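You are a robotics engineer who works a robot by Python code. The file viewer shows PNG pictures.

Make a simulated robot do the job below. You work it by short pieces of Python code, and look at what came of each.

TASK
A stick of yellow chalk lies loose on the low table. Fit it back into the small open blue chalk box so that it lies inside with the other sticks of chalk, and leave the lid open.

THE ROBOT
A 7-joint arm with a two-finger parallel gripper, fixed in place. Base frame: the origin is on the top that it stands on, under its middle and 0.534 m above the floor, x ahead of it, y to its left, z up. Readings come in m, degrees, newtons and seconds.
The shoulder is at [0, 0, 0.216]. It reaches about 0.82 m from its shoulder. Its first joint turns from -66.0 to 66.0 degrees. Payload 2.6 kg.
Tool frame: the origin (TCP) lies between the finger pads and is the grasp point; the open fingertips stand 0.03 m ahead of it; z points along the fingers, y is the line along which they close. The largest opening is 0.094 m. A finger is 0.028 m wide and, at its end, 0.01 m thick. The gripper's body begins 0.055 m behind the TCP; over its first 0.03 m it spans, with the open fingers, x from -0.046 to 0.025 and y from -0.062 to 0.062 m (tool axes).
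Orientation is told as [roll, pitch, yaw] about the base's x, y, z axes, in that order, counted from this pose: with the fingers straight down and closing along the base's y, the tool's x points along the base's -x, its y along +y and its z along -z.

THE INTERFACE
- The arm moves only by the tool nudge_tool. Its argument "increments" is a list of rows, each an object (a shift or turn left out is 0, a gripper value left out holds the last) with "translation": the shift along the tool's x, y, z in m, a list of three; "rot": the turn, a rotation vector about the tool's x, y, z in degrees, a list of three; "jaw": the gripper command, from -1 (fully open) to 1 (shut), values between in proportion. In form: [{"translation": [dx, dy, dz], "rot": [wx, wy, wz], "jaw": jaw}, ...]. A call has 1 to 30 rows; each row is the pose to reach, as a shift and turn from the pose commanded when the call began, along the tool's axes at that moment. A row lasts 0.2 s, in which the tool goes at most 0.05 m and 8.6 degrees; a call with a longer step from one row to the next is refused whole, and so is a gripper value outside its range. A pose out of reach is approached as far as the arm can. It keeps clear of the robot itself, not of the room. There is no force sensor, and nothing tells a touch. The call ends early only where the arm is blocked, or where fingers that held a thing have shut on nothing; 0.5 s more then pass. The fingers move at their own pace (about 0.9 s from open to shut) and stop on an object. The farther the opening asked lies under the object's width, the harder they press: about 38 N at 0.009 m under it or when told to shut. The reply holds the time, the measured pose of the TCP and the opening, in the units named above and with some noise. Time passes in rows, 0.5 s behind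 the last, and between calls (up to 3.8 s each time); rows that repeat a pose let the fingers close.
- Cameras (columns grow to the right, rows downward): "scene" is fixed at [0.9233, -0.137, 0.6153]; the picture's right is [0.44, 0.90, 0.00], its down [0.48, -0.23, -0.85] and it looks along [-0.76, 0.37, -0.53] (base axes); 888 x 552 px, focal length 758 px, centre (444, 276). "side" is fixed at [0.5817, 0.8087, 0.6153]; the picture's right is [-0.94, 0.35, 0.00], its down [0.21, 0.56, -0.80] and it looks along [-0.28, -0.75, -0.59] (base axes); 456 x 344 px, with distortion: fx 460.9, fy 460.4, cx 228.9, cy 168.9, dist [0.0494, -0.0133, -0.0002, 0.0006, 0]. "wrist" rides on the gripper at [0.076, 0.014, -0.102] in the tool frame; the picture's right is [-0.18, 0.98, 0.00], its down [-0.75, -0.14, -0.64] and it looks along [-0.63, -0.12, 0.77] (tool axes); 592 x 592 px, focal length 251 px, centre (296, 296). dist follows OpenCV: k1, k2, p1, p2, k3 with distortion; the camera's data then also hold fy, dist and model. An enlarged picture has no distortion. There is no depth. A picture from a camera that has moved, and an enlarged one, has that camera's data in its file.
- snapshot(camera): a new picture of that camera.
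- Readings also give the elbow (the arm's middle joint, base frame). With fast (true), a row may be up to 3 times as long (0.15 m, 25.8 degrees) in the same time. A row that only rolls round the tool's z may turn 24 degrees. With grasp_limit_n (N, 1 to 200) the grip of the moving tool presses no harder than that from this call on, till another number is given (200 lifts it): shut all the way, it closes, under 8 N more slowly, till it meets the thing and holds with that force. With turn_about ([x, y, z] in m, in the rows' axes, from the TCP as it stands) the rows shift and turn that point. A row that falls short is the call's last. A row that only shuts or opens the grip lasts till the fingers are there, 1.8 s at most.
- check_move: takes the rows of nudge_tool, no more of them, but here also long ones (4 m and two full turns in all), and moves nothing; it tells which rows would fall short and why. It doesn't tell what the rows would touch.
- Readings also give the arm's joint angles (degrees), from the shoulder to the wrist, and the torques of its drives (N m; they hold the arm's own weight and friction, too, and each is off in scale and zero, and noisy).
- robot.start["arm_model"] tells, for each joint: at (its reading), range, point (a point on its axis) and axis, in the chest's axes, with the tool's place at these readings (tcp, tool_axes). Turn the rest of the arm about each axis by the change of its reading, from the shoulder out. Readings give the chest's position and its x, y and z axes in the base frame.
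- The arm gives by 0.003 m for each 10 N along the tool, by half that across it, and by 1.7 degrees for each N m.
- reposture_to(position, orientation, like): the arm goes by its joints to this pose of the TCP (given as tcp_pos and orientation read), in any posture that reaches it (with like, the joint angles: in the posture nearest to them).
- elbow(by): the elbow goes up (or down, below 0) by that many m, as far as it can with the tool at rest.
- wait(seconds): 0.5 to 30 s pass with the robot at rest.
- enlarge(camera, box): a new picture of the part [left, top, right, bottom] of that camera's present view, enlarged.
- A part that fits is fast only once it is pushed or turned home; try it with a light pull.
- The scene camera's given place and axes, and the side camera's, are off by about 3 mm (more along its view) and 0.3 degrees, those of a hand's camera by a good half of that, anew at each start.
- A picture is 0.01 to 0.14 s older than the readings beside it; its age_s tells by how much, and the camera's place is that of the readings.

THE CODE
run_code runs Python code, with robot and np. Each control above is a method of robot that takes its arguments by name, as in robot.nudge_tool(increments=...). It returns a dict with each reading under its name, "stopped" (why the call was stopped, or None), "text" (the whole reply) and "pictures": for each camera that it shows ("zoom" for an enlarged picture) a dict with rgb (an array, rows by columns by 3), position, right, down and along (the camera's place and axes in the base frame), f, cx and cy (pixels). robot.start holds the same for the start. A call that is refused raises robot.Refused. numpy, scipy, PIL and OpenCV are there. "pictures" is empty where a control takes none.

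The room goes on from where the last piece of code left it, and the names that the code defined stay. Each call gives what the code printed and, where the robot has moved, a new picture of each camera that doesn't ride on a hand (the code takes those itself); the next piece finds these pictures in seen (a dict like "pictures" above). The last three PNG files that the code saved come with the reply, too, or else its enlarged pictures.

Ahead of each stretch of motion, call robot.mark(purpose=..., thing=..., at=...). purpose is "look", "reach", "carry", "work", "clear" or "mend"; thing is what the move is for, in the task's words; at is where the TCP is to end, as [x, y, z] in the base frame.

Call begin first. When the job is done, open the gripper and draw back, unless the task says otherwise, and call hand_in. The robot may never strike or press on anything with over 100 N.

Request:
begin()

```text
The code runs in /workdir/runs/start0.
t: 0.0
tcp_pos: [0.2474, 0.2858, 0.3493]
orientation: [0.0, 0.0, 0.0]
gripper_width: 0.0939
joint angles: [-49.2, 7.6, 0.0, 81.9, -35.6, 110.2, 13.5]
joint torques: [0.14, -7.31, -0.15, -5.2, 0.09, 0.19, 0.07]
elbow: [0.0428, 0.0526, 0.5187]
chest position: [-0.0007, -0.0004, 0.2165]
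chest axes: [[1.0, 0.0004, 0.0], [-0.0004, 1.0, 0.0], [0.0, 0.0, 1.0]]
at 0 s; pictures: scene, side
```

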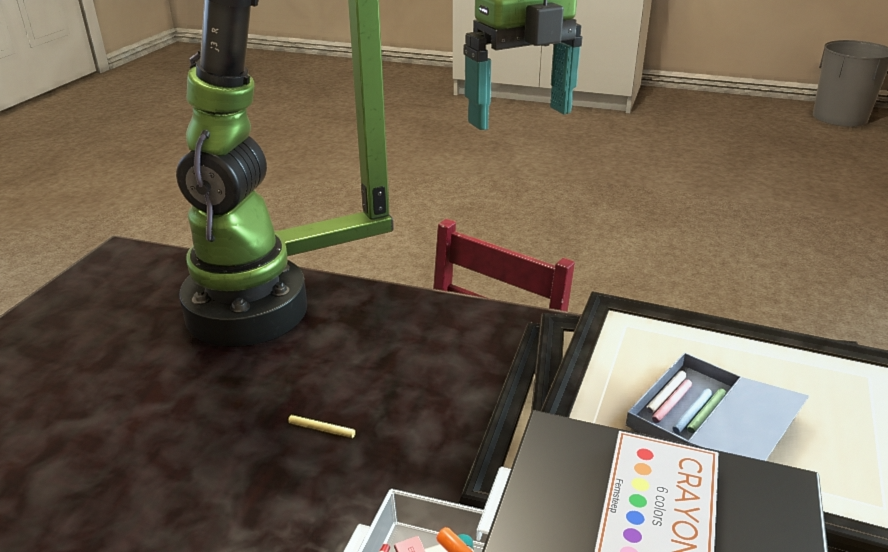

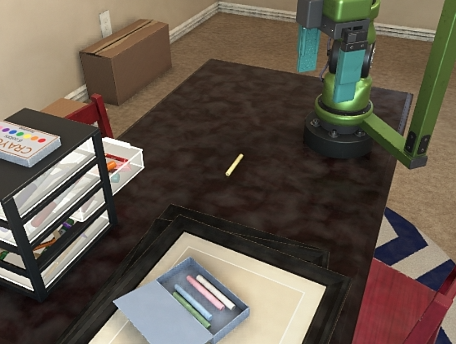

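```python
print(robot.start.keys())
print(robot.start['arm_model'])
from PIL import Image
def sv(p,n): Image.fromarray(p['rgb']).save(n)
for k,p in robot.start['pictures'].items(): print(k,{a:b for a,b in p.items() if a!='rgb'})
Z={}
Z['sb']=robot.enlarge(camera='scene',box=[615,335,815,475])['pictures']['zoom']
Z['db']=robot.enlarge(camera='side',box=[105,240,265,344])['pictures']['zoom']
w=robot.snapshot(camera='wrist')['pictures']['wrist']
Z['w0']=w
for k in Z:
    sv(Z[k],k+'.png'); print(k,Z[k]['rgb'].shape,{a:b for a,b in Z[k].items() if a!='rgb'})
```

```text
dict_keys(['stopped', 'text', 't', 'tcp_pos', 'orientation', 'gripper_width', 'joint angles', 'joint torques', 'elbow', 'chest position', 'chest axes', 'pictures', 'arm_model'])
{'at': [-49.17, 7.63, -0.04, 81.87, -35.64, 110.21, 13.46], 'range': [[-64.0, 64.0], [-84.0, 118.0], [-147.0, 147.0], [2.0, 147.0], [-164.0, 164.0], [-164.0, 164.0], [-172.0, 172.0]], 'point': [[0.0, 0.0, -0.116], [0.0, 0.0, 0.0], [0.0081, 0.0093, 0.0922], [0.0449, 0.052, 0.3036], [0.1097, 0.1268, 0.3322], [0.2476, 0.2862, 0.3341], [0.2476, 0.2862, 0.2691]], 'axis': [[0.0, 0.0, -1.0], [-0.7566, 0.6538, 0.0], [0.0868, 0.1004, 0.9912], [-0.7562, 0.6544, -0.0001], [0.6543, 0.7562, 0.0088], [-0.202, 0.842, -0.5002], [0.0, -0.0001, -1.0]], 'slides': [False, False, False, False, False, False, False], 'tcp': [0.2476, 0.2862, 0.1341], 'tool_axes': [[-1.0, -0.0004, 0.0], [-0.0004, 1.0, -0.0001], [0.0, -0.0001, -1.0]]}
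scene {'position': array([ 0.9233, -0.137 ,  0.6153]), 'right': array([0.4405, 0.8978, 0.    ]), 'down': array([ 0.4758, -0.2335, -0.848 ]), 'along': array([-0.7613,  0.3735, -0.53  ]), 'f': 758.3, 'cx': 444.0, 'cy': 276.0, 'age_s': 0.029}
wrist {'position': array([0.1697, 0.301 , 0.4529]), 'right': array([ 1.835e-01,  9.831e-01, -7.000e-04]), 'down': array([ 0.7535, -0.1402,  0.6423]), 'along': array([ 0.6313, -0.1183, -0.7664]), 'f': 250.8, 'cx': 296.0, 'cy': 296.0, 'age_s': 0.044}
side {'position': array([0.5817, 0.8087, 0.6153]), 'right': array([-0.9382,  0.3462,  0.    ]), 'down': array([ 0.2055,  0.557 , -0.8047]), 'along': array([-0.2786, -0.7549, -0.5937]), 'f': 460.9, 'cx': 228.9, 'cy': 168.9, 'fy': 460.4, 'dist': array([ 0.0494, -0.0133, -0.0002,  0.0006,  0.    ]), 'model': 'radial', 'age_s': 0.05}
sb (552, 888, 3) {'position': array([ 0.9233, -0.137 ,  0.6153]), 'right': array([0.4405, 0.8978, 0.    ]), 'down': array([ 0.4758, -0.2335, -0.848 ]), 'along': array([-0.7613,  0.3735, -0.53  ]), 'f': 2989.9, 'cx': -624.5, 'cy': -232.6, 'age_s': 0.029}
db (347, 456, 3) {'position': array([0.5817, 0.8087, 0.6153]), 'right': array([-0.9382,  0.3462,  0.    ]), 'down': array([ 0.2055,  0.557 , -0.8047]), 'along': array([-0.2786, -0.7549, -0.5937]), 'f': 1317.8, 'cx': 352.8, 'cy': -154.8, 'age_s': 0.05}
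w0 (592, 592, 3) {'position': array([0.1697, 0.301 , 0.4529]), 'right': array([ 1.835e-01,  9.831e-01, -7.000e-04]), 'down': array([ 0.7535, -0.1402,  0.6423]), 'along': array([ 0.6313, -0.1183, -0.7664]), 'f': 250.8, 'cx': 296.0, 'cy': 296.0, 'age_s': 0.044}
at 0 s; pictures: sb.png, db.png, w0.png
```

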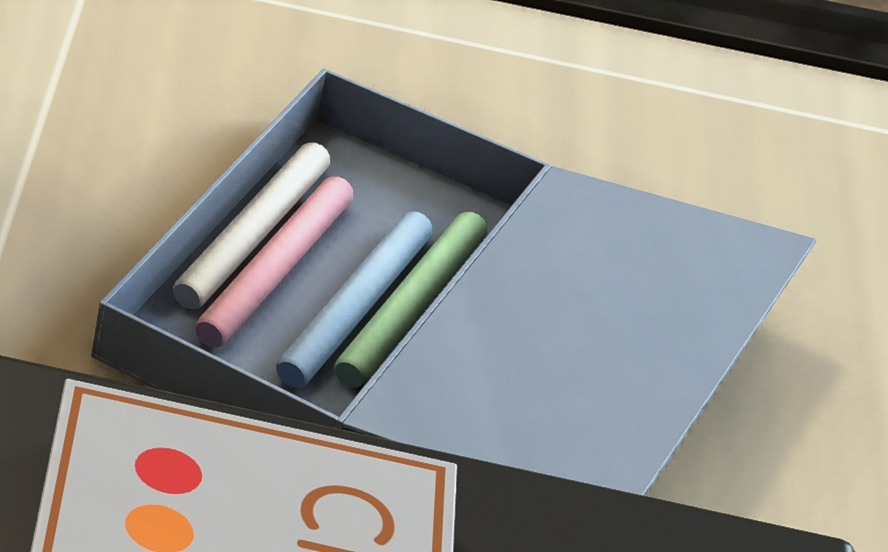

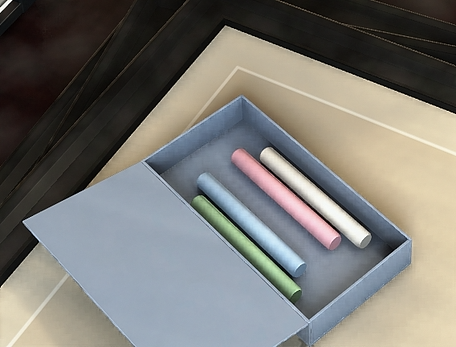

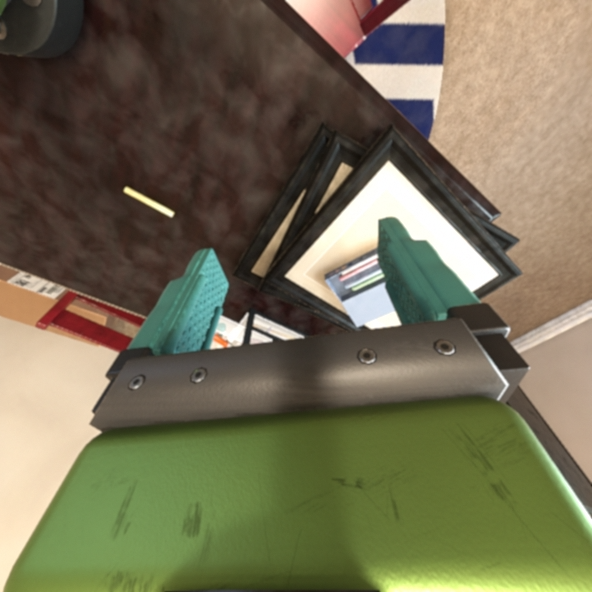

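```python
Z['sc']=robot.enlarge(camera='scene',box=[260,385,388,465])['pictures']['zoom']
Z['dc']=robot.enlarge(camera='side',box=[200,138,272,192])['pictures']['zoom']
Z['wc']=robot.enlarge(camera='wrist',box=[100,152,200,252])['pictures']['zoom']
for k in ['sc','dc','wc']:
    sv(Z[k],k+'.png'); print(k,Z[k]['rgb'].shape,{a:b for a,b in Z[k].items() if a!='rgb'})
```

```text
sc (552, 888, 3) {'position': array([ 0.9233, -0.137 ,  0.6153]), 'right': array([0.4405, 0.8978, 0.    ]), 'down': array([ 0.4758, -0.2335, -0.848 ]), 'along': array([-0.7613,  0.3735, -0.53  ]), 'f': 5232.3, 'cx': 1272.0, 'cy': -752.1, 'age_s': 0.029}
dc (347, 456, 3) {'position': array([0.5817, 0.8087, 0.6153]), 'right': array([-0.9382,  0.3462,  0.    ]), 'down': array([ 0.2055,  0.557 , -0.8047]), 'along': array([-0.2786, -0.7549, -0.5937]), 'f': 2921.2, 'cx': 183.1, 'cy': 198.0, 'age_s': 0.05}
wc (592, 592, 3) {'position': array([0.1697, 0.301 , 0.4529]), 'right': array([ 1.835e-01,  9.831e-01, -7.000e-04]), 'down': array([ 0.7535, -0.1402,  0.6423]), 'along': array([ 0.6313, -0.1183, -0.7664]), 'f': 1484.8, 'cx': 1160.3, 'cy': 852.5, 'age_s': 0.044}
at 0 s; pictures: sc.png, dc.png, wc.png
```

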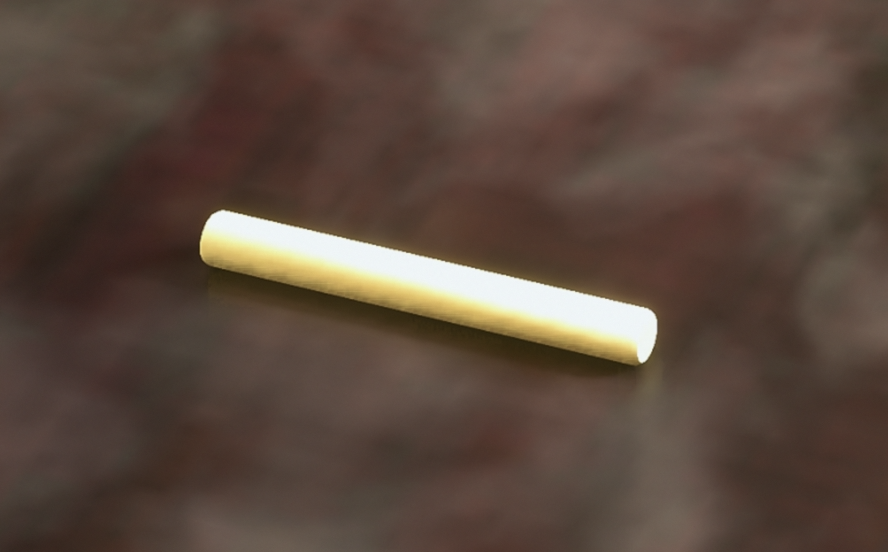

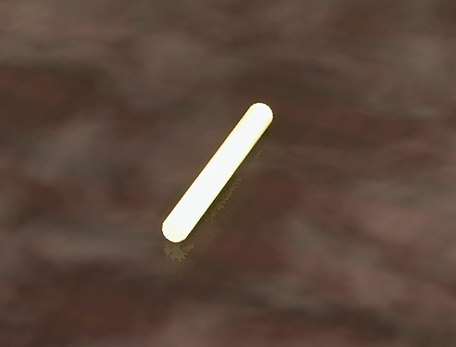

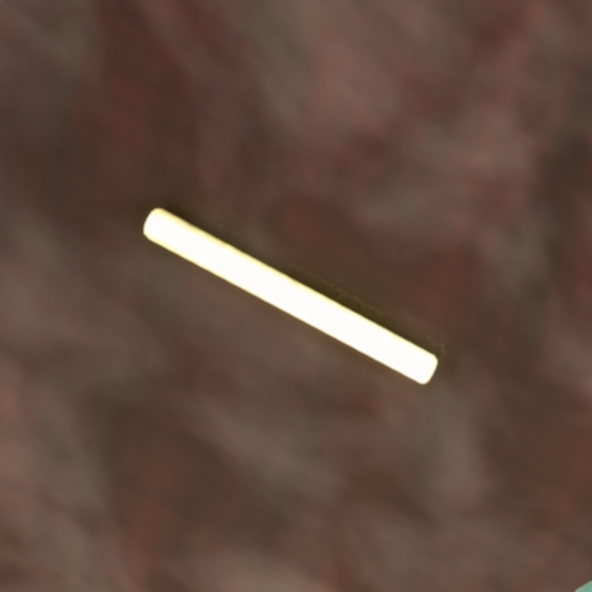

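```python
np.set_printoptions(precision=4,suppress=True)
def ray(p,uv):
    d=p['along']+p['right']*(uv[0]-p['cx'])/p['f']+p['down']*(uv[1]-p['cy'])/p['f']
    return np.array(p['position']),d/np.linalg.norm(d)
def tri(*obs):
    A=np.zeros((3,3));b=np.zeros(3);R=[]
    for p,uv in obs:
        o,d=ray(Z[p] if isinstance(p,str) else p,uv);M=np.eye(3)-np.outer(d,d);A+=M;b+=M@o;R.append((o,M))
    x=np.linalg.solve(A,b)
    return x,np.array([np.linalg.norm(M@(x-o)) for o,M in R])
def onz(p,uv,z):
    o,d=ray(Z[p] if isinstance(p,str) else p,uv);return o+d*(z-o[2])/d[2]
def proj(p,X):
    p=Z[p] if isinstance(p,str) else p
    v=np.array(X)-p['position'];z=v@p['along']
    return np.stack([p['cx']+p['f']*(v@p['right'])/z,p['cy']+p['f']*(v@p['down'])/z],-1)
a=[('sc',(212,237)),('dc',(261,114)),('wc',(153,222))]
b=[('sc',(647,336)),('dc',(174,231)),('wc',(431,369))]
for e in (a,b):
    print(tri(*e)); print([onz(p,uv,0.005) for p,uv in e])
for n,s,d in [('nearL',(102,303),(242,97)),('farL',(324,70),(411,239)),('farR',(548,166),(309,321)),('nearR',(341,423),(144,161)),('wh',(187,295),(268,155)),('wh2',(316,156),(363,240)),('pk',(209,334),(239,157)),('pk2',(339,190),(333,242)),('bl',(290,374),(205,181)),('bl2',(417,225),(299,269)),('gr',(349,374),(199,203)),('gr2',(472,225),(295,294))]:
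    print(n,tri(('sb',s),('db',d)))
Z['wb']=robot.enlarge(camera='wrist',box=[310,230,410,330])['pictures']['zoom'];sv(Z['wb'],'wb.png')
Z['db2']=robot.enlarge(camera='side',box=[150,252,256,344])['pictures']['zoom'];Image.fromarray(Z['db2']['rgb']).resize((912,694),Image.LANCZOS).save('db2.png')
```

```text
(array([ 0.2504, -0.0081,  0.0055]), array([0.0016, 0.0016, 0.0029]))
[array([ 0.2509, -0.0066,  0.005 ]), array([ 0.2506, -0.006 ,  0.005 ]), array([ 0.2503, -0.0119,  0.005 ])]
(array([0.3054, 0.0494, 0.0061]), array([0.0018, 0.0011, 0.0026]))
[array([0.3055, 0.0511, 0.005 ]), array([0.3049, 0.0497, 0.005 ]), array([0.3056, 0.0459, 0.005 ])]
nearL (array([0.463 , 0.3081, 0.0633]), array([0.0003, 0.0003]))
farL (array([0.4109, 0.4304, 0.0648]), array([0.0001, 0.0001]))
farR (array([0.474 , 0.4571, 0.0652]), array([0.0001, 0.0001]))
nearR (array([0.5258, 0.3348, 0.0636]), array([0.0008, 0.0008]))
wh (array([0.4591, 0.3421, 0.05  ]), array([0.0001, 0.0001]))
wh2 (array([0.43  , 0.4135, 0.0519]), array([0.0003, 0.0003]))
pk (array([0.4742, 0.3376, 0.0496]), array([0., 0.]))
pk2 (array([0.4448, 0.4092, 0.0517]), array([0.0003, 0.0003]))
bl (array([0.4961, 0.3471, 0.0496]), array([0.0001, 0.0001]))
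bl2 (array([0.4664, 0.4186, 0.0517]), array([0.0001, 0.0001]))
gr (array([0.5032, 0.3608, 0.0502]), array([0.0004, 0.0004]))
gr2 (array([0.4733, 0.4323, 0.0522]), array([0.0003, 0.0003]))
at 0 s; pictures: wb.png, db2.png
```

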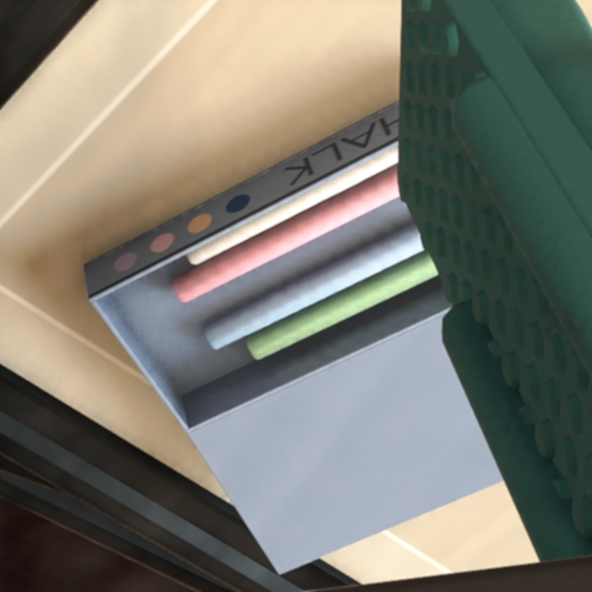

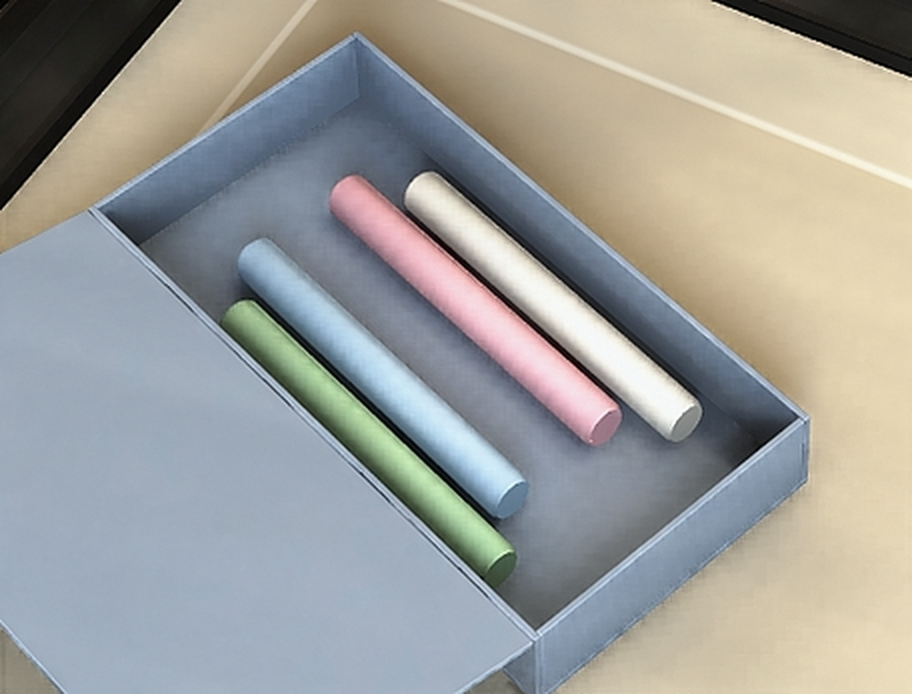

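```python
Z['sf']=robot.enlarge(camera='scene',box=[430,20,620,140])['pictures']['zoom']
Z['df']=robot.enlarge(camera='side',box=[270,10,400,110])['pictures']['zoom']
Z['wf']=robot.enlarge(camera='wrist',box=[150,130,470,450])['pictures']['zoom']
sv(Z['sf'],'sf.png');Image.fromarray(Z['df']['rgb']).resize((912,694),Image.LANCZOS).save('df.png');sv(Z['wf'],'wf.png')
```

```text
at 0 s; pictures: sf.png, df.png, wf.png
```

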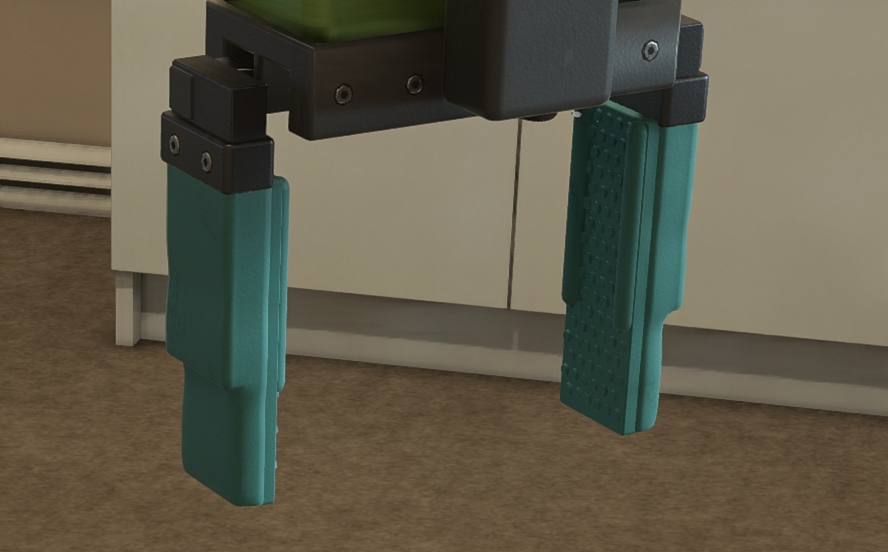

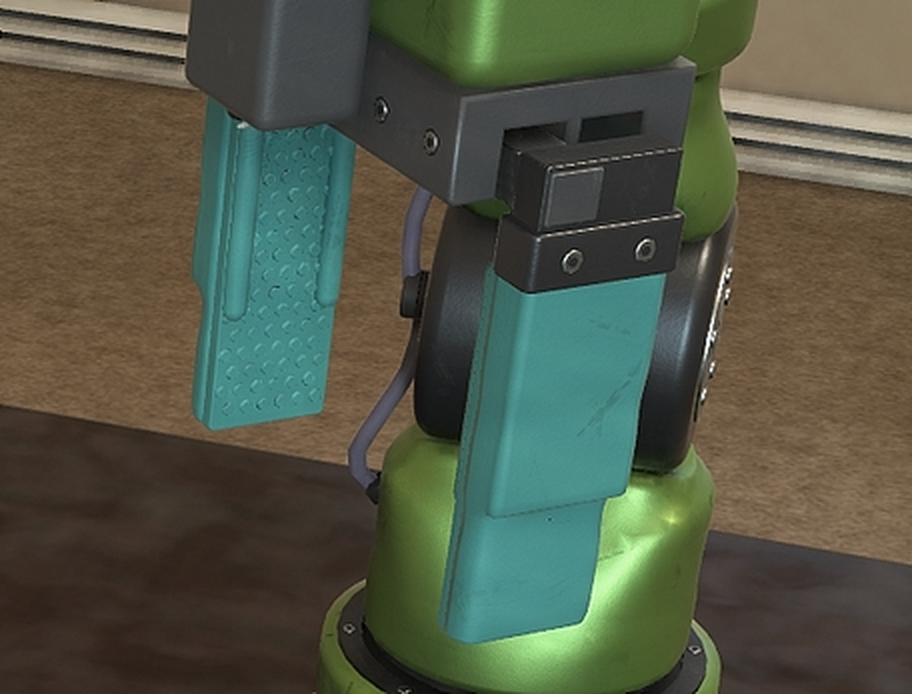

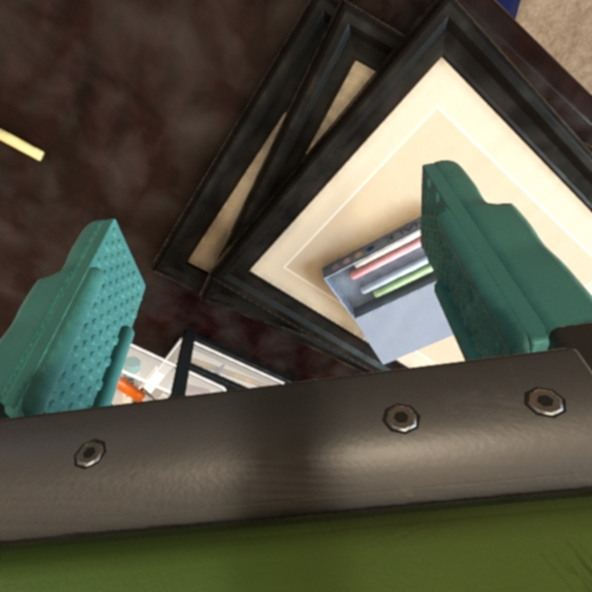

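```python
print(tri(('sf',(274,502)),('df',(106.5,215))))
print(tri(('sf',(624,435)),('df',(220.5,313))))
print(tri(('wf',(145,286)),('sf',(274,502)),('df',(106.5,215))))
print(tri(('wf',(114,219)),('df',(161,206.5))))
print(tri(('wf',(423,166)),('sf',(561,402))))
print(tri(('wf',(421,245)),('sf',(624,435)),('df',(220.5,313))))
for uv in [(114,219),(145,286),(423,166),(421,245)]: print(onz('wf',uv,0.32))
from scipy.spatial.transform import Rotation as Rot
R0=np.diag([-1.,1,-1])
def RM(rpy): return Rot.from_euler('xyz',rpy,degrees=True).as_matrix()@R0
cmdP=np.array([0.2474,0.286,0.35]);cmdR=RM([0,0,0])
def mkrows(poses,P=None,R=None):
    P=cmdP if P is None else P;R=cmdR if R is None else R
    rows=[]
    for p,rpy,j in poses:
        r={'translation':(R.T@(np.array(p)-P)).tolist(),'rot':Rot.from_matrix(R.T@RM(rpy)).as_rotvec(degrees=True).tolist()}
        if j is not None:r['jaw']=float(j)
        rows.append(r)
    return rows
print(np.degrees(np.arctan2(0.0575,0.055)),np.degrees(np.arctan2(0.1223,-0.052)))
for y0,y1 in [(46.3,113),(46.3,-67),(-133.7,-67)]:
    print(y0,y1,robot.check_move(increments=mkrows([([0.278,0.022,0.1],[0,0,y0],None),([0.278,0.022,0.032],[0,0,y0],None),([0.278,0.022,0.15],[0,0,y0],None),([0.468,0.383,0.17],[0,0,y1],None),([0.468,0.383,0.087],[0,0,y1],None)]))['text'])
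for i in range(3):
    s=robot.snapshot(camera='wrist');print(s['text'],s['pictures']['wrist']['position'])
```

```text
(array([0.259 , 0.2412, 0.3209]), array([0.0008, 0.0008]))
(array([0.2592, 0.3372, 0.3216]), array([0.0009, 0.0009]))
(array([0.2594, 0.2402, 0.3214]), array([0.0014, 0.0007, 0.0016]))
(array([0.2325, 0.2389, 0.3199]), array([0.0013, 0.0013]))
(array([0.2328, 0.3352, 0.3224]), array([0.0006, 0.0006]))
(array([0.2598, 0.3361, 0.3217]), array([0.0014, 0.0011, 0.0015]))
[0.2335 0.2378 0.32  ]
[0.2612 0.238  0.32  ]
[0.2336 0.3353 0.32  ]
[0.2617 0.3353 0.32  ]
46.27303002005671 113.03441967493117
46.3 113 every row is in reach
46.3 -67 would fall short: row 4 (row 4: the arm is stretched; short by 0.003 m and 1.0 degrees; another posture of the arm reaches the last pose)
-133.7 -67 every row is in reach
taken [0.1697 0.301  0.4529]
taken [0.1697 0.301  0.4529]
taken [0.1697 0.301  0.4529]
at 0 s; pictures: scene, side
```

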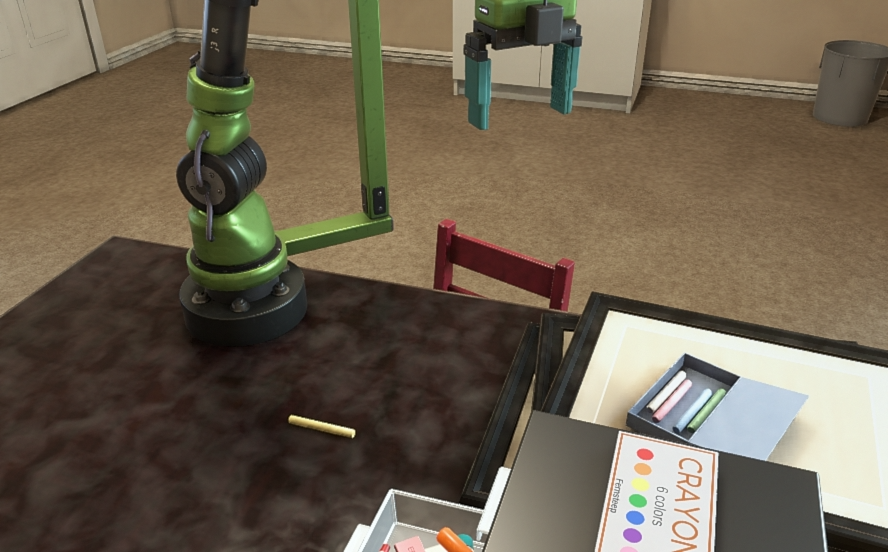

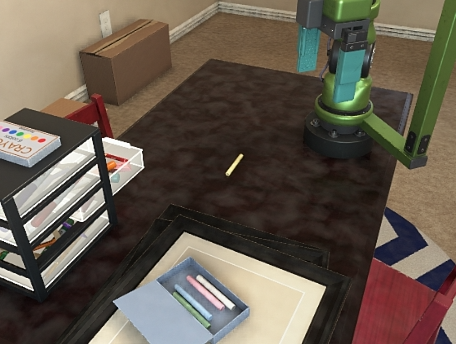

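```python
S=robot.start['pictures']['scene'];D=robot.start['pictures']['side']
print(tri((S,(533,410)),(D,(99,127))))
print(tri((S,(390,490)),(D,(103,138))))
x=tri((S,(533,410)),(D,(99,127)))[0]
print(onz(S,(819,472),x[2]),onz(D,(26,108),x[2]),onz(D,(42,300),0),onz(D,(116,226),0))
x=tri((S,(390,490)),(D,(103,138)))[0]
print(onz(D,(142,150),x[2]))
print('post',tri((S,(380,222)),(D,(415,162))))
print('frame',tri((S,(593,293)),(D,(347,277))))
print('lid',tri(('sb',(815,239)),('db',(23,221))), tri(('wb',(280,573)),('db',(23,221))))
```

```text
(array([0.5569, 0.1191, 0.2175]), array([0.0004, 0.0004]))
(array([0.538 , 0.0145, 0.1432]), array([0.015, 0.015]))
[0.7001 0.265  0.2175] [0.6692 0.0082 0.2175] [0.7016 0.2575 0.    ] [0.561  0.1248 0.    ]
[0.489  0.0989 0.1432]
post (array([-0.0362,  0.2258,  0.0727]), array([0.0012, 0.0012]))
frame (array([0.2418, 0.4224, 0.0513]), array([0.0005, 0.0005]))
lid (array([0.5875, 0.4132, 0.1404]), array([0.0031, 0.0031])) (array([0.5919, 0.3591, 0.0743]), array([0.0008, 0.0008]))
at 0 s; pictures: none, as the robot has not moved
```

```python
cmdRPY=np.array([0.,0,0]);cmdJ=-1.
def jw(w): return 1-2*w/0.094
def bez(pts,t):
    pts=[np.array(p,float) for p in pts]
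    while len(pts)>1: pts=[(1-t)*a+t*b for a,b in zip(pts[:-1],pts[1:])]
    return pts[0]
def ss(t): t=min(max(t,0),1);return t*t*(3-2*t)
def go(poses,**kw):
    global cmdP,cmdR,cmdRPY
    r=robot.nudge_tool(increments=mkrows(poses),**kw)
    cmdP=np.array(poses[-1][0],float);cmdRPY=np.array(poses[-1][1],float);cmdR=RM(cmdRPY)
    print(r['text'],r['stopped']);return r
T=np.array([0.2785,0.019,0.07])
N=14
poses=[(bez([cmdP,[0.2785,0.019,0.22],T],ss(i/N)),[0,0,46.3*ss(i/(N-2))],-1+(jw(0.035)+1)*min(1,i/8)) for i in range(1,N+1)]
print(max(np.linalg.norm(a[0]-b[0]) for a,b in zip(poses[:-1],poses[1:])))
c=robot.check_move(increments=mkrows(poses))['text'];print(c)
if 'every row' in c:
    robot.mark(purpose='reach',thing='yellow chalk',at=[0.2785,0.019,0.0325])
    r=go(poses)
    Z['w1']=robot.snapshot(camera='wrist')['pictures']['wrist'];sv(Z['w1'],'w1.png')
    Z['w1z']=robot.enlarge(camera='wrist',box=[210,120,390,300])['pictures']['zoom'];sv(Z['w1z'],'w1z.png')
    Z['s1']=robot.enlarge(camera='scene',box=[245,355,393,447])['pictures']['zoom'];sv(Z['s1'],'s1.png')
```

```text
0.04561526273653625
every row is in reach
t: 3.1
tcp_pos: [0.278, 0.0204, 0.0696]
orientation: [-0.2, 0.0, 46.3]
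gripper_width: 0.0347
joint angles: [-24.4, 12.1, -21.4, 135.8, -1.9, 38.2, -59.4]
joint torques: [0.62, -5.66, -0.33, -3.3, 0.13, 0.13, 0.06]
elbow: [0.0864, 0.0281, 0.5153]
joints allow a turn about the tool's z of: [260.0, -120.0]
chest position: [-0.0007, -0.0004, 0.2165]
chest axes: [[1.0, 0.0, 0.0], [0.0, 1.0, 0.0], [0.0, 0.0, 1.0]] None
at 3 s; pictures: scene, side, w1.png, w1z.png, s1.png
```

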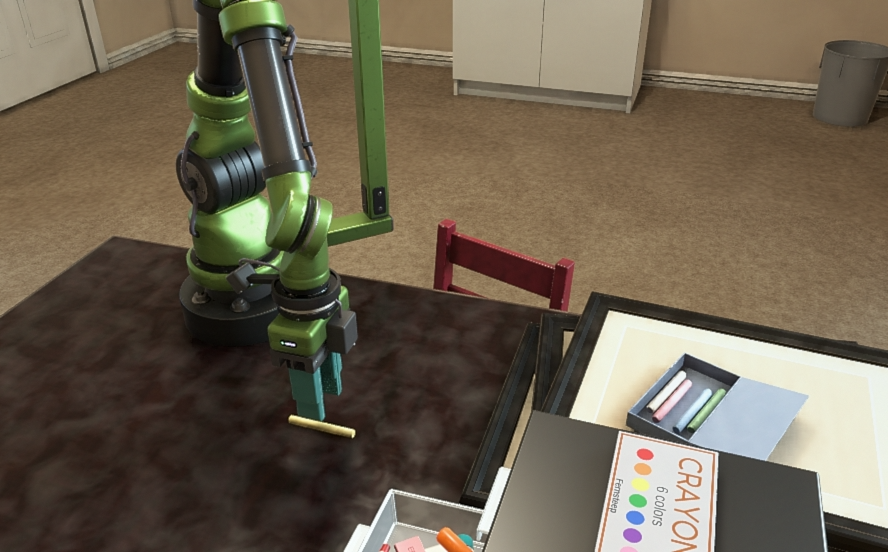

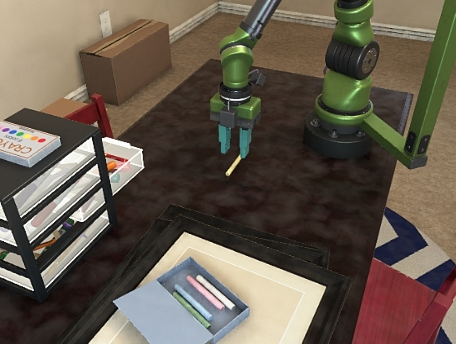

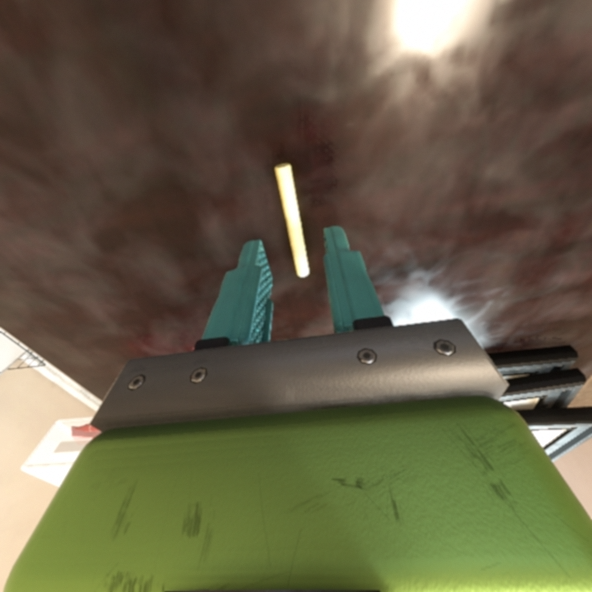

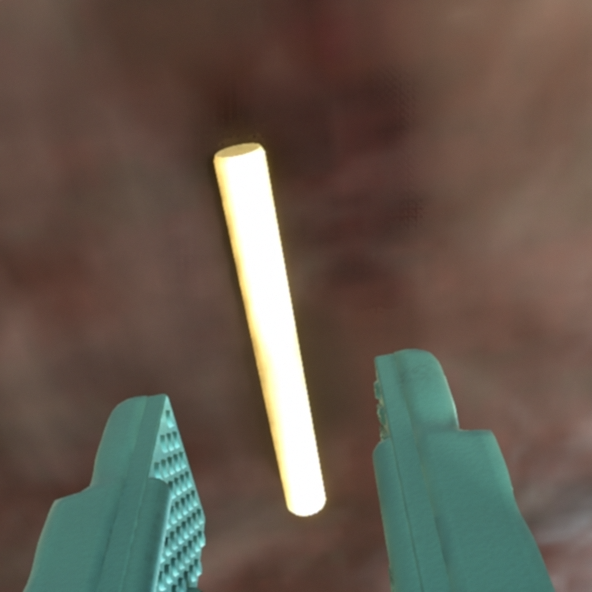

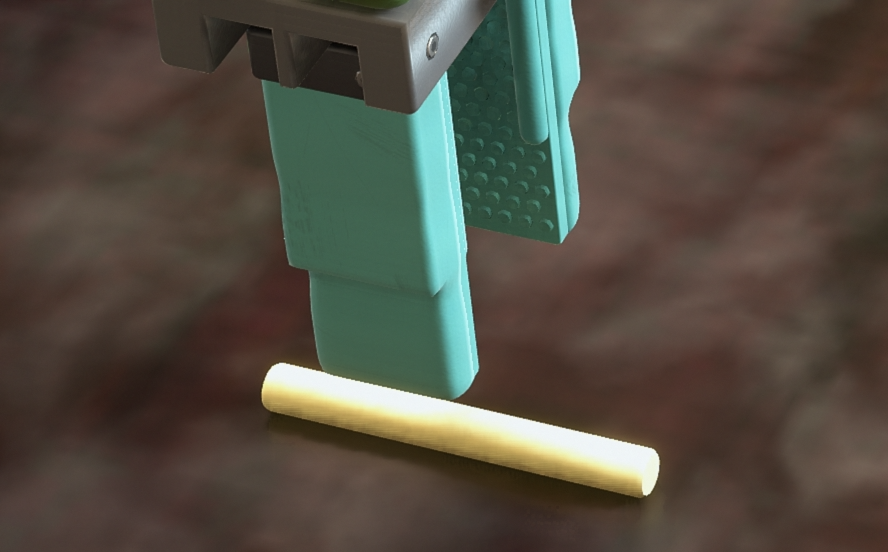

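```python
Z['d1']=robot.enlarge(camera='side',box=[198,122,274,180])['pictures']['zoom'];Image.fromarray(Z['d1']['rgb']).resize((1368,1041),Image.LANCZOS).save('d1.png')
print({a:b for a,b in Z['w1z'].items() if a!='rgb'})
e1=onz('w1z',(239,151),0.0048);e2=onz('w1z',(306,503),0.0048);print(e1,e2,(e1+e2)/2,np.linalg.norm(e2-e1),np.degrees(np.arctan2(*(e2-e1)[1::-1])))
f1=onz('w1z',(167,395),0.04);f2=onz('w1z',(375,357),0.04);f3=onz('w1z',(205,518),0.04);print(f1,f2,f3,(f2+f3)/2)
print(tri(('w1z',(239,151)),a[0],a[1]),tri(('w1z',(306,503)),b[0],b[1]))
```

```text
{'position': array([ 0.2145, -0.0259,  0.1717]), 'right': array([-0.584 ,  0.8117, -0.004 ]), 'down': array([0.6198, 0.4491, 0.6435]), 'along': array([ 0.5242,  0.3735, -0.7655]), 'f': 824.9, 'cx': 282.8, 'cy': 578.8, 'age_s': 0.049}
[ 0.25   -0.0111  0.0048] [0.3057 0.046  0.0048] [0.2779 0.0174 0.0048] 0.07974971964980528 45.66931752971041
[ 0.2824 -0.0028  0.04  ] [0.2555 0.0223 0.04  ] [0.301  0.0169 0.04  ] [0.2782 0.0196 0.04  ]
(array([ 0.25  , -0.0085,  0.0037]), array([0.0025, 0.0022, 0.0005])) (array([0.3055, 0.0488, 0.0045]), array([0.0027, 0.0023, 0.0009]))
at 3 s; pictures: d1.png
```

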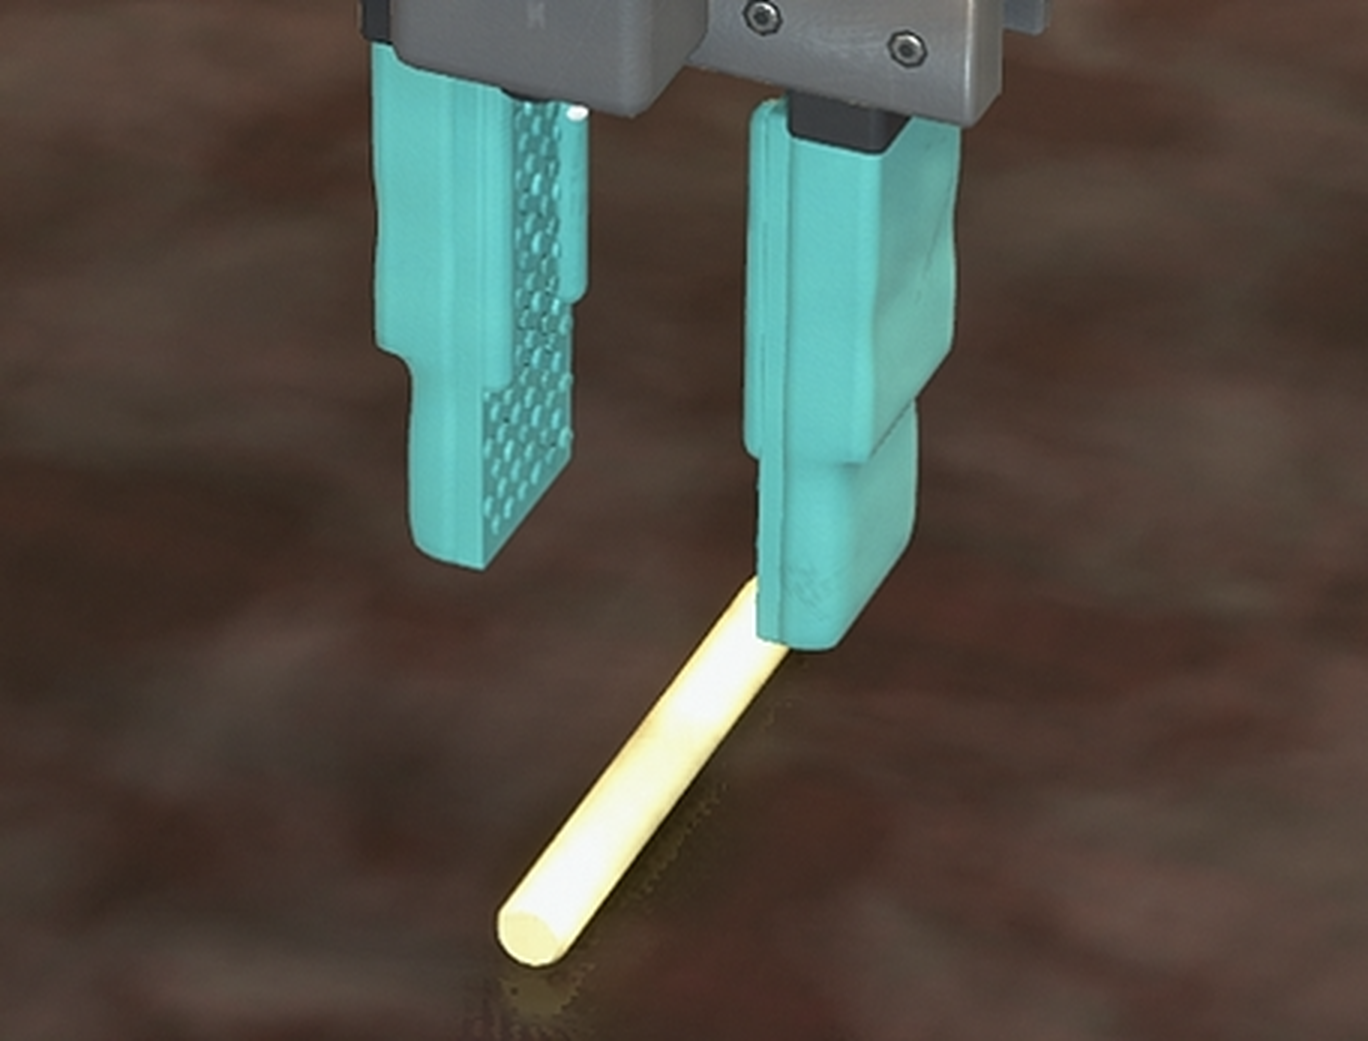

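```python
p1=tri(('s1',(559,243)),('d1',(757/3,636/3)));p2=tri(('s1',(479,373)),('d1',(483/3,570/3)))
q=tri(('s1',(650,473)),('d1',(531/3,938/3)))
print(p1,p2,q)
u=np.array([np.cos(np.radians(46.3)),np.sin(np.radians(46.3)),0])
tipc=(p1[0]+p2[0])/2-0.014*u;print(tipc, q[0]-0.0398*u)
```

```text
(array([0.2745, 0.0463, 0.0398]), array([0.0002, 0.0002])) (array([0.301 , 0.0212, 0.0392]), array([0.0006, 0.0006])) (array([0.3055, 0.0509, 0.0051]), array([0.0003, 0.0003]))
[0.2781 0.0236 0.0395] [0.278  0.0221 0.0051]
at 3 s; pictures: none, as the robot has not moved
```

```python
G=np.array([0.2783,0.0172,0.0328])
robot.mark(purpose='reach',thing='yellow chalk',at=G.tolist())
N=5
poses=[(cmdP+(G-cmdP)*ss(i/N),[0,0,46.3-0.3*i/N],jw(0.035-0.013*min(1,i/3))) for i in range(1,N+1)]
poses.append((G,[0,0,46.0],1))
r=go(poses,grasp_limit_n=10)
Z['w2z']=robot.enlarge(camera='wrist',box=[210,160,390,340])['pictures']['zoom'];sv(Z['w2z'],'w2z.png')
Z['s2']=robot.enlarge(camera='scene',box=[245,365,393,457])['pictures']['zoom'];sv(Z['s2'],'s2.png')
Z['d2']=robot.enlarge(camera='side',box=[198,128,274,186])['pictures']['zoom'];Image.fromarray(Z['d2']['rgb']).resize((1368,1041),Image.LANCZOS).save('d2.png')
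```

```text
t: 5.5
tcp_pos: [0.278, 0.0185, 0.0334]
orientation: [-0.2, 0.0, 46.2]
gripper_width: 0.0087
joint angles: [-23.1, 19.2, -20.8, 136.9, 7.7, 29.8, -64.2]
joint torques: [0.09, -6.32, -0.78, -2.74, 0.05, 0.22, 0.11]
elbow: [0.12, 0.0422, 0.5005]
joints allow a turn about the tool's z of: [280.0, -170.0]
chest position: [-0.0007, -0.0004, 0.2165]
chest axes: [[1.0, 0.0, 0.0], [0.0, 1.0, 0.0], [0.0, 0.0, 1.0]] None
at 6 s; pictures: scene, side, w2z.png, s2.png, d2.png
```

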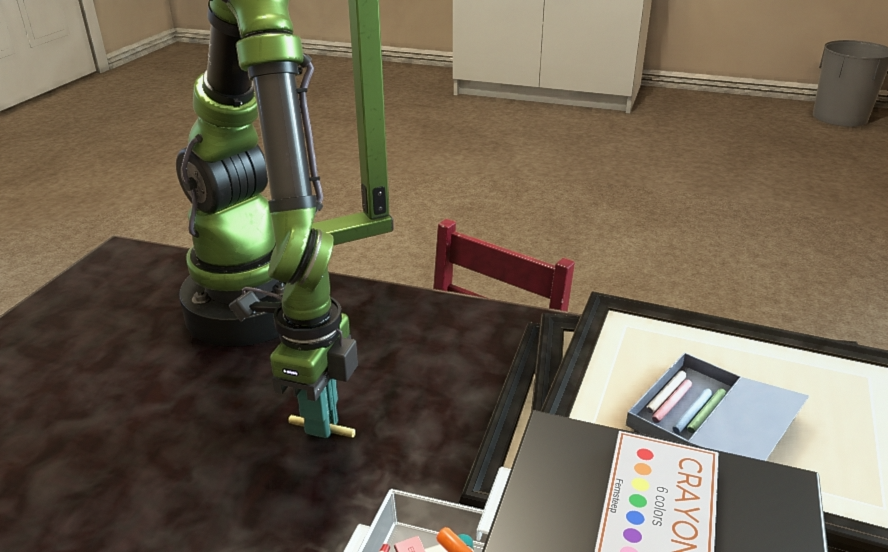

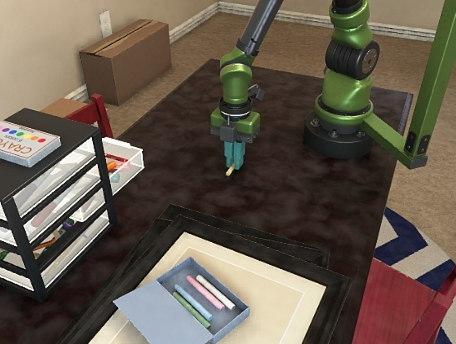

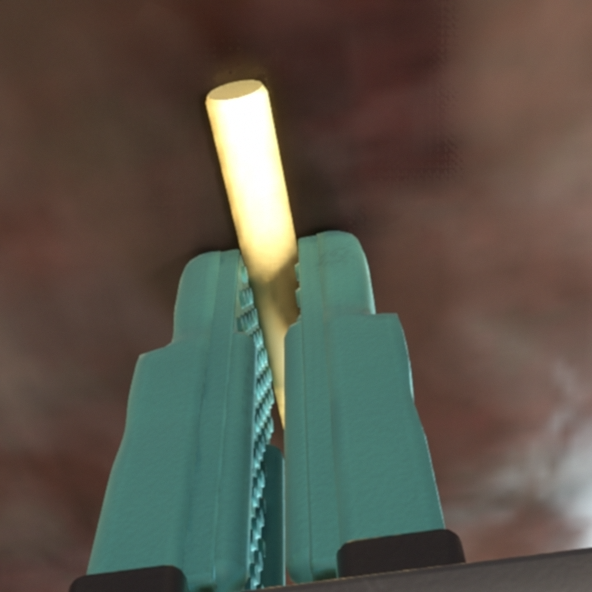

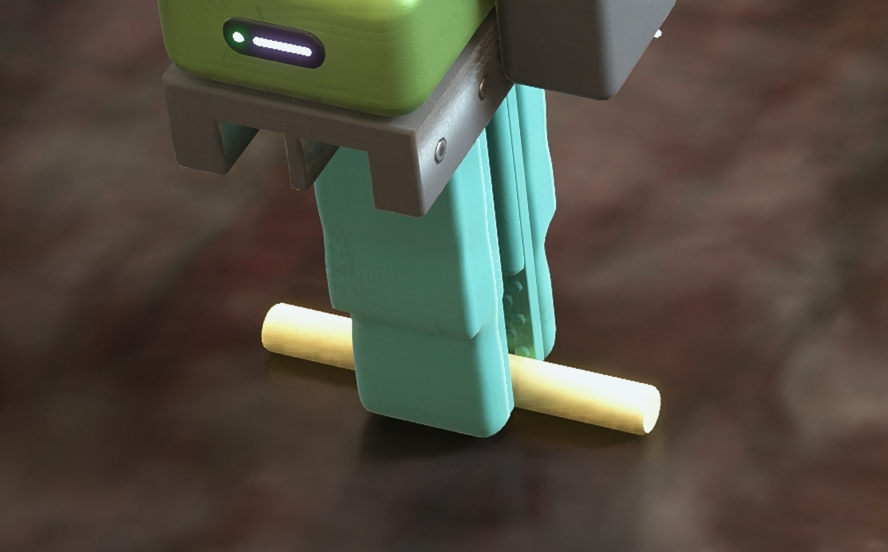

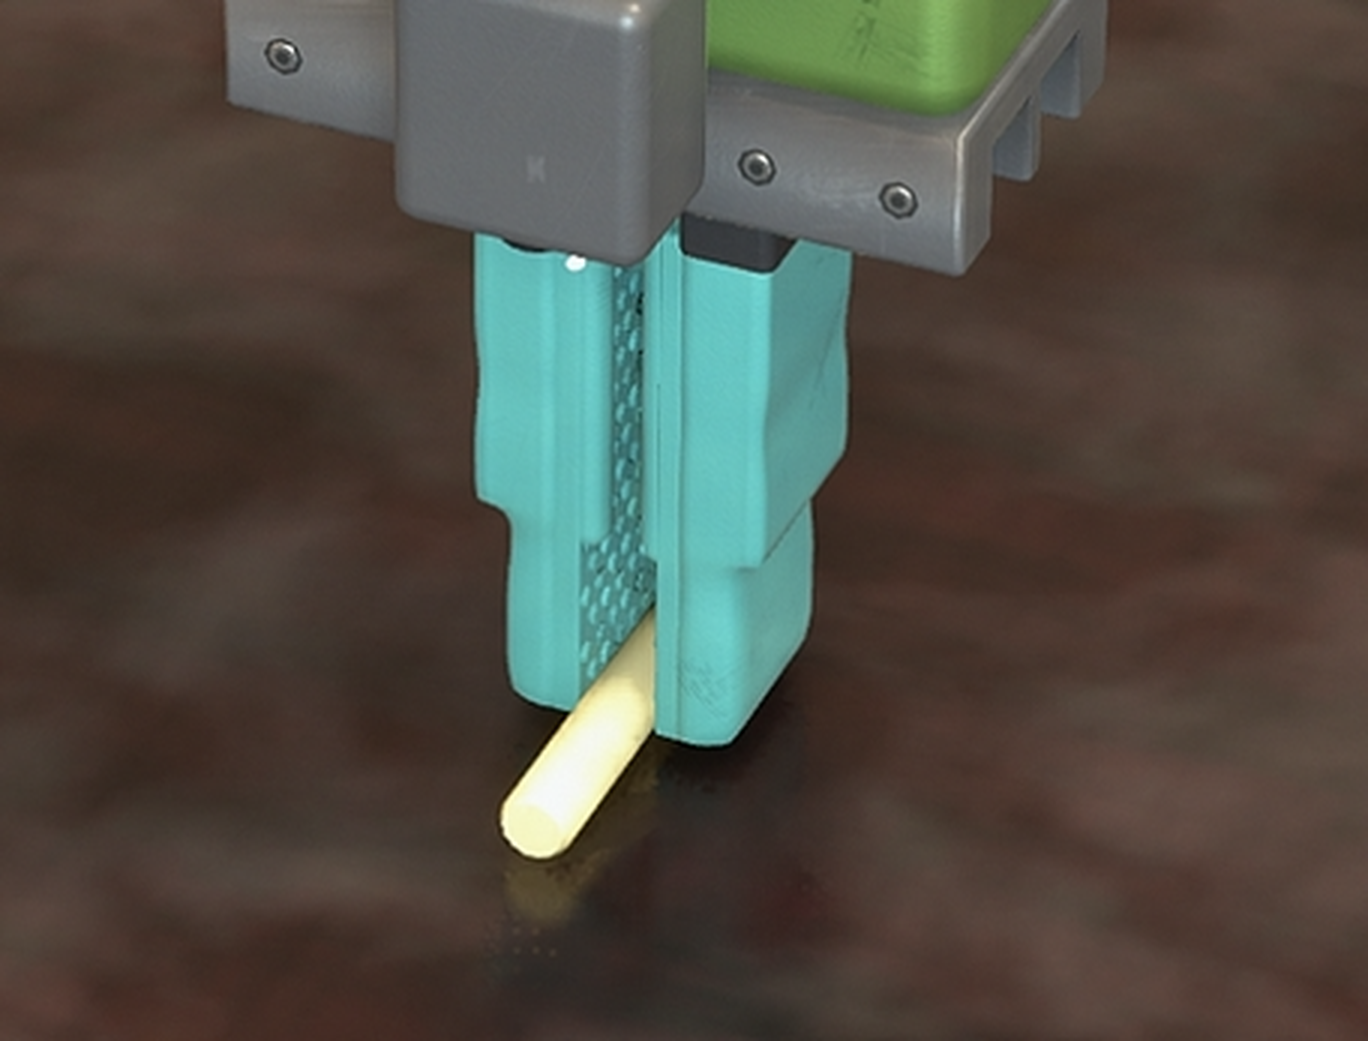

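```python
print(tri(('s2',(543,360)),('d2',(656/3,733/3))),tri(('s2',(651,411)),('d2',(534/3,830/3))))
H=np.array([0.4688,0.379,0.113])
N=18
poses=[(bez([G,[G[0],G[1],0.19],[H[0],H[1],0.21],H],ss(i/N)),[0,0,46+(112.7-46)*ss((i-2)/(N-4))],1) for i in range(1,N+1)]
print(max(np.linalg.norm(a[0]-b[0]) for a,b in zip(poses[:-1],poses[1:])))
print(np.array([p[0] for p in poses]))
c=robot.check_move(increments=mkrows(poses))['text'];print(c)
if 'every row' in c:
    robot.mark(purpose='carry',thing='yellow chalk',at=[0.4688,0.379,0.087])
    r=go(poses)
    Z['w3z']=robot.enlarge(camera='wrist',box=[190,120,410,340])['pictures']['zoom'];sv(Z['w3z'],'w3z.png')
    Z['s3']=robot.enlarge(camera='scene',box=[605,335,775,445])['pictures']['zoom'];sv(Z['s3'],'s3.png')
    Z['d3']=robot.enlarge(camera='side',box=[145,246,260,334])['pictures']['zoom'];Image.fromarray(Z['d3']['rgb']).resize((1368,1041),Image.LANCZOS).save('d3.png')
```

```text
(array([0.2837, 0.0374, 0.0055]), array([0.0001, 0.0001])) (array([0.3052, 0.0512, 0.0053]), array([0.0003, 0.0003]))
0.05120808889287088
[[0.2783 0.0173 0.037 ]
 [0.279  0.0184 0.0485]
 [0.2813 0.0229 0.0655]
 [0.2866 0.033  0.0858]
 [0.2961 0.051  0.1072]
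 [0.3101 0.0775 0.1278]
 [0.3284 0.1123 0.1456]
 [0.3501 0.1535 0.1594]
 [0.3735 0.1981 0.1682]
 [0.397  0.2427 0.1718]
 [0.4187 0.2839 0.1704]
 [0.437  0.3187 0.1645]
 [0.451  0.3452 0.1553]
 [0.4605 0.3632 0.1441]
 [0.4658 0.3733 0.1326]
 [0.4681 0.3778 0.1226]
 [0.4688 0.3789 0.1156]
 [0.4688 0.379  0.113 ]]
every row is in reach
Traceback (most recent call last):
  File "code11", line 10, in <module>
    r=go(poses)
  File "code7", line 10, in go
    r=robot.nudge_tool(increments=mkrows(poses),**kw)
Refused: row 9 steps farther than a row can; nothing moved
at 6 s; pictures: scene, side
```

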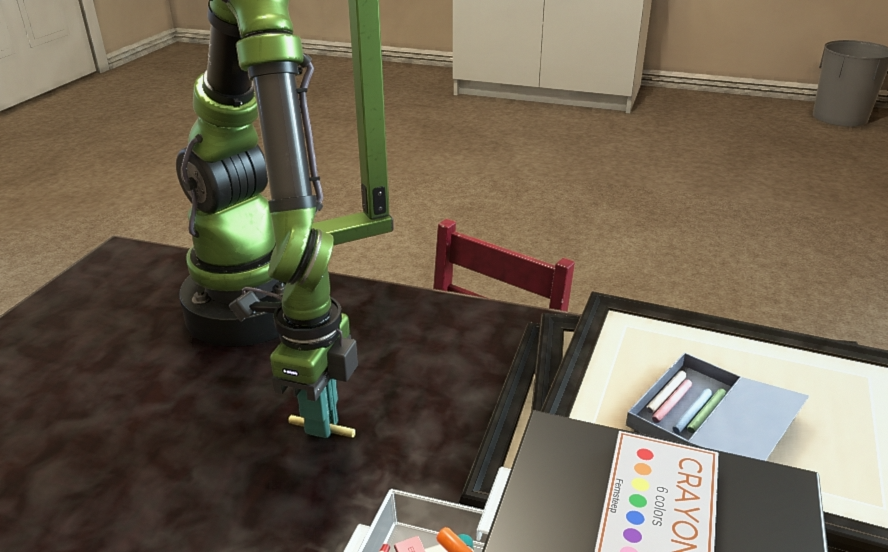

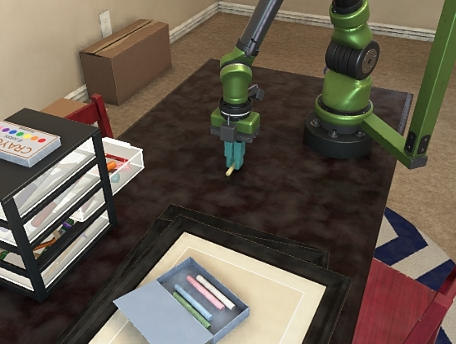

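```python
print(tri(('s2',(514,408)),('d2',(581/3,712/3))))
v=np.array([u[1],-u[0],0])
for p,sg in ((p1[0],1),(p2[0],-1)):
    x=p+np.array([0,-0.0019,-0.0362])+sg*0.013*v
    print(x,proj('s2',x),proj('d2',x)*3)
Image.fromarray(Z['s2']['rgb']).crop((440,300,680,460)).resize((1200,800),Image.LANCZOS).save('c.png')
```

```text
(array([0.2908, 0.0285, 0.0036]), array([0.0006, 0.0006]))
[0.2839 0.0354 0.0036] [534.7589 371.5864] [650.1627 736.0266]
[0.2916 0.0283 0.003 ] [512.6624 410.9117] [571.9169 720.5949]
at 6 s; pictures: c.png
```

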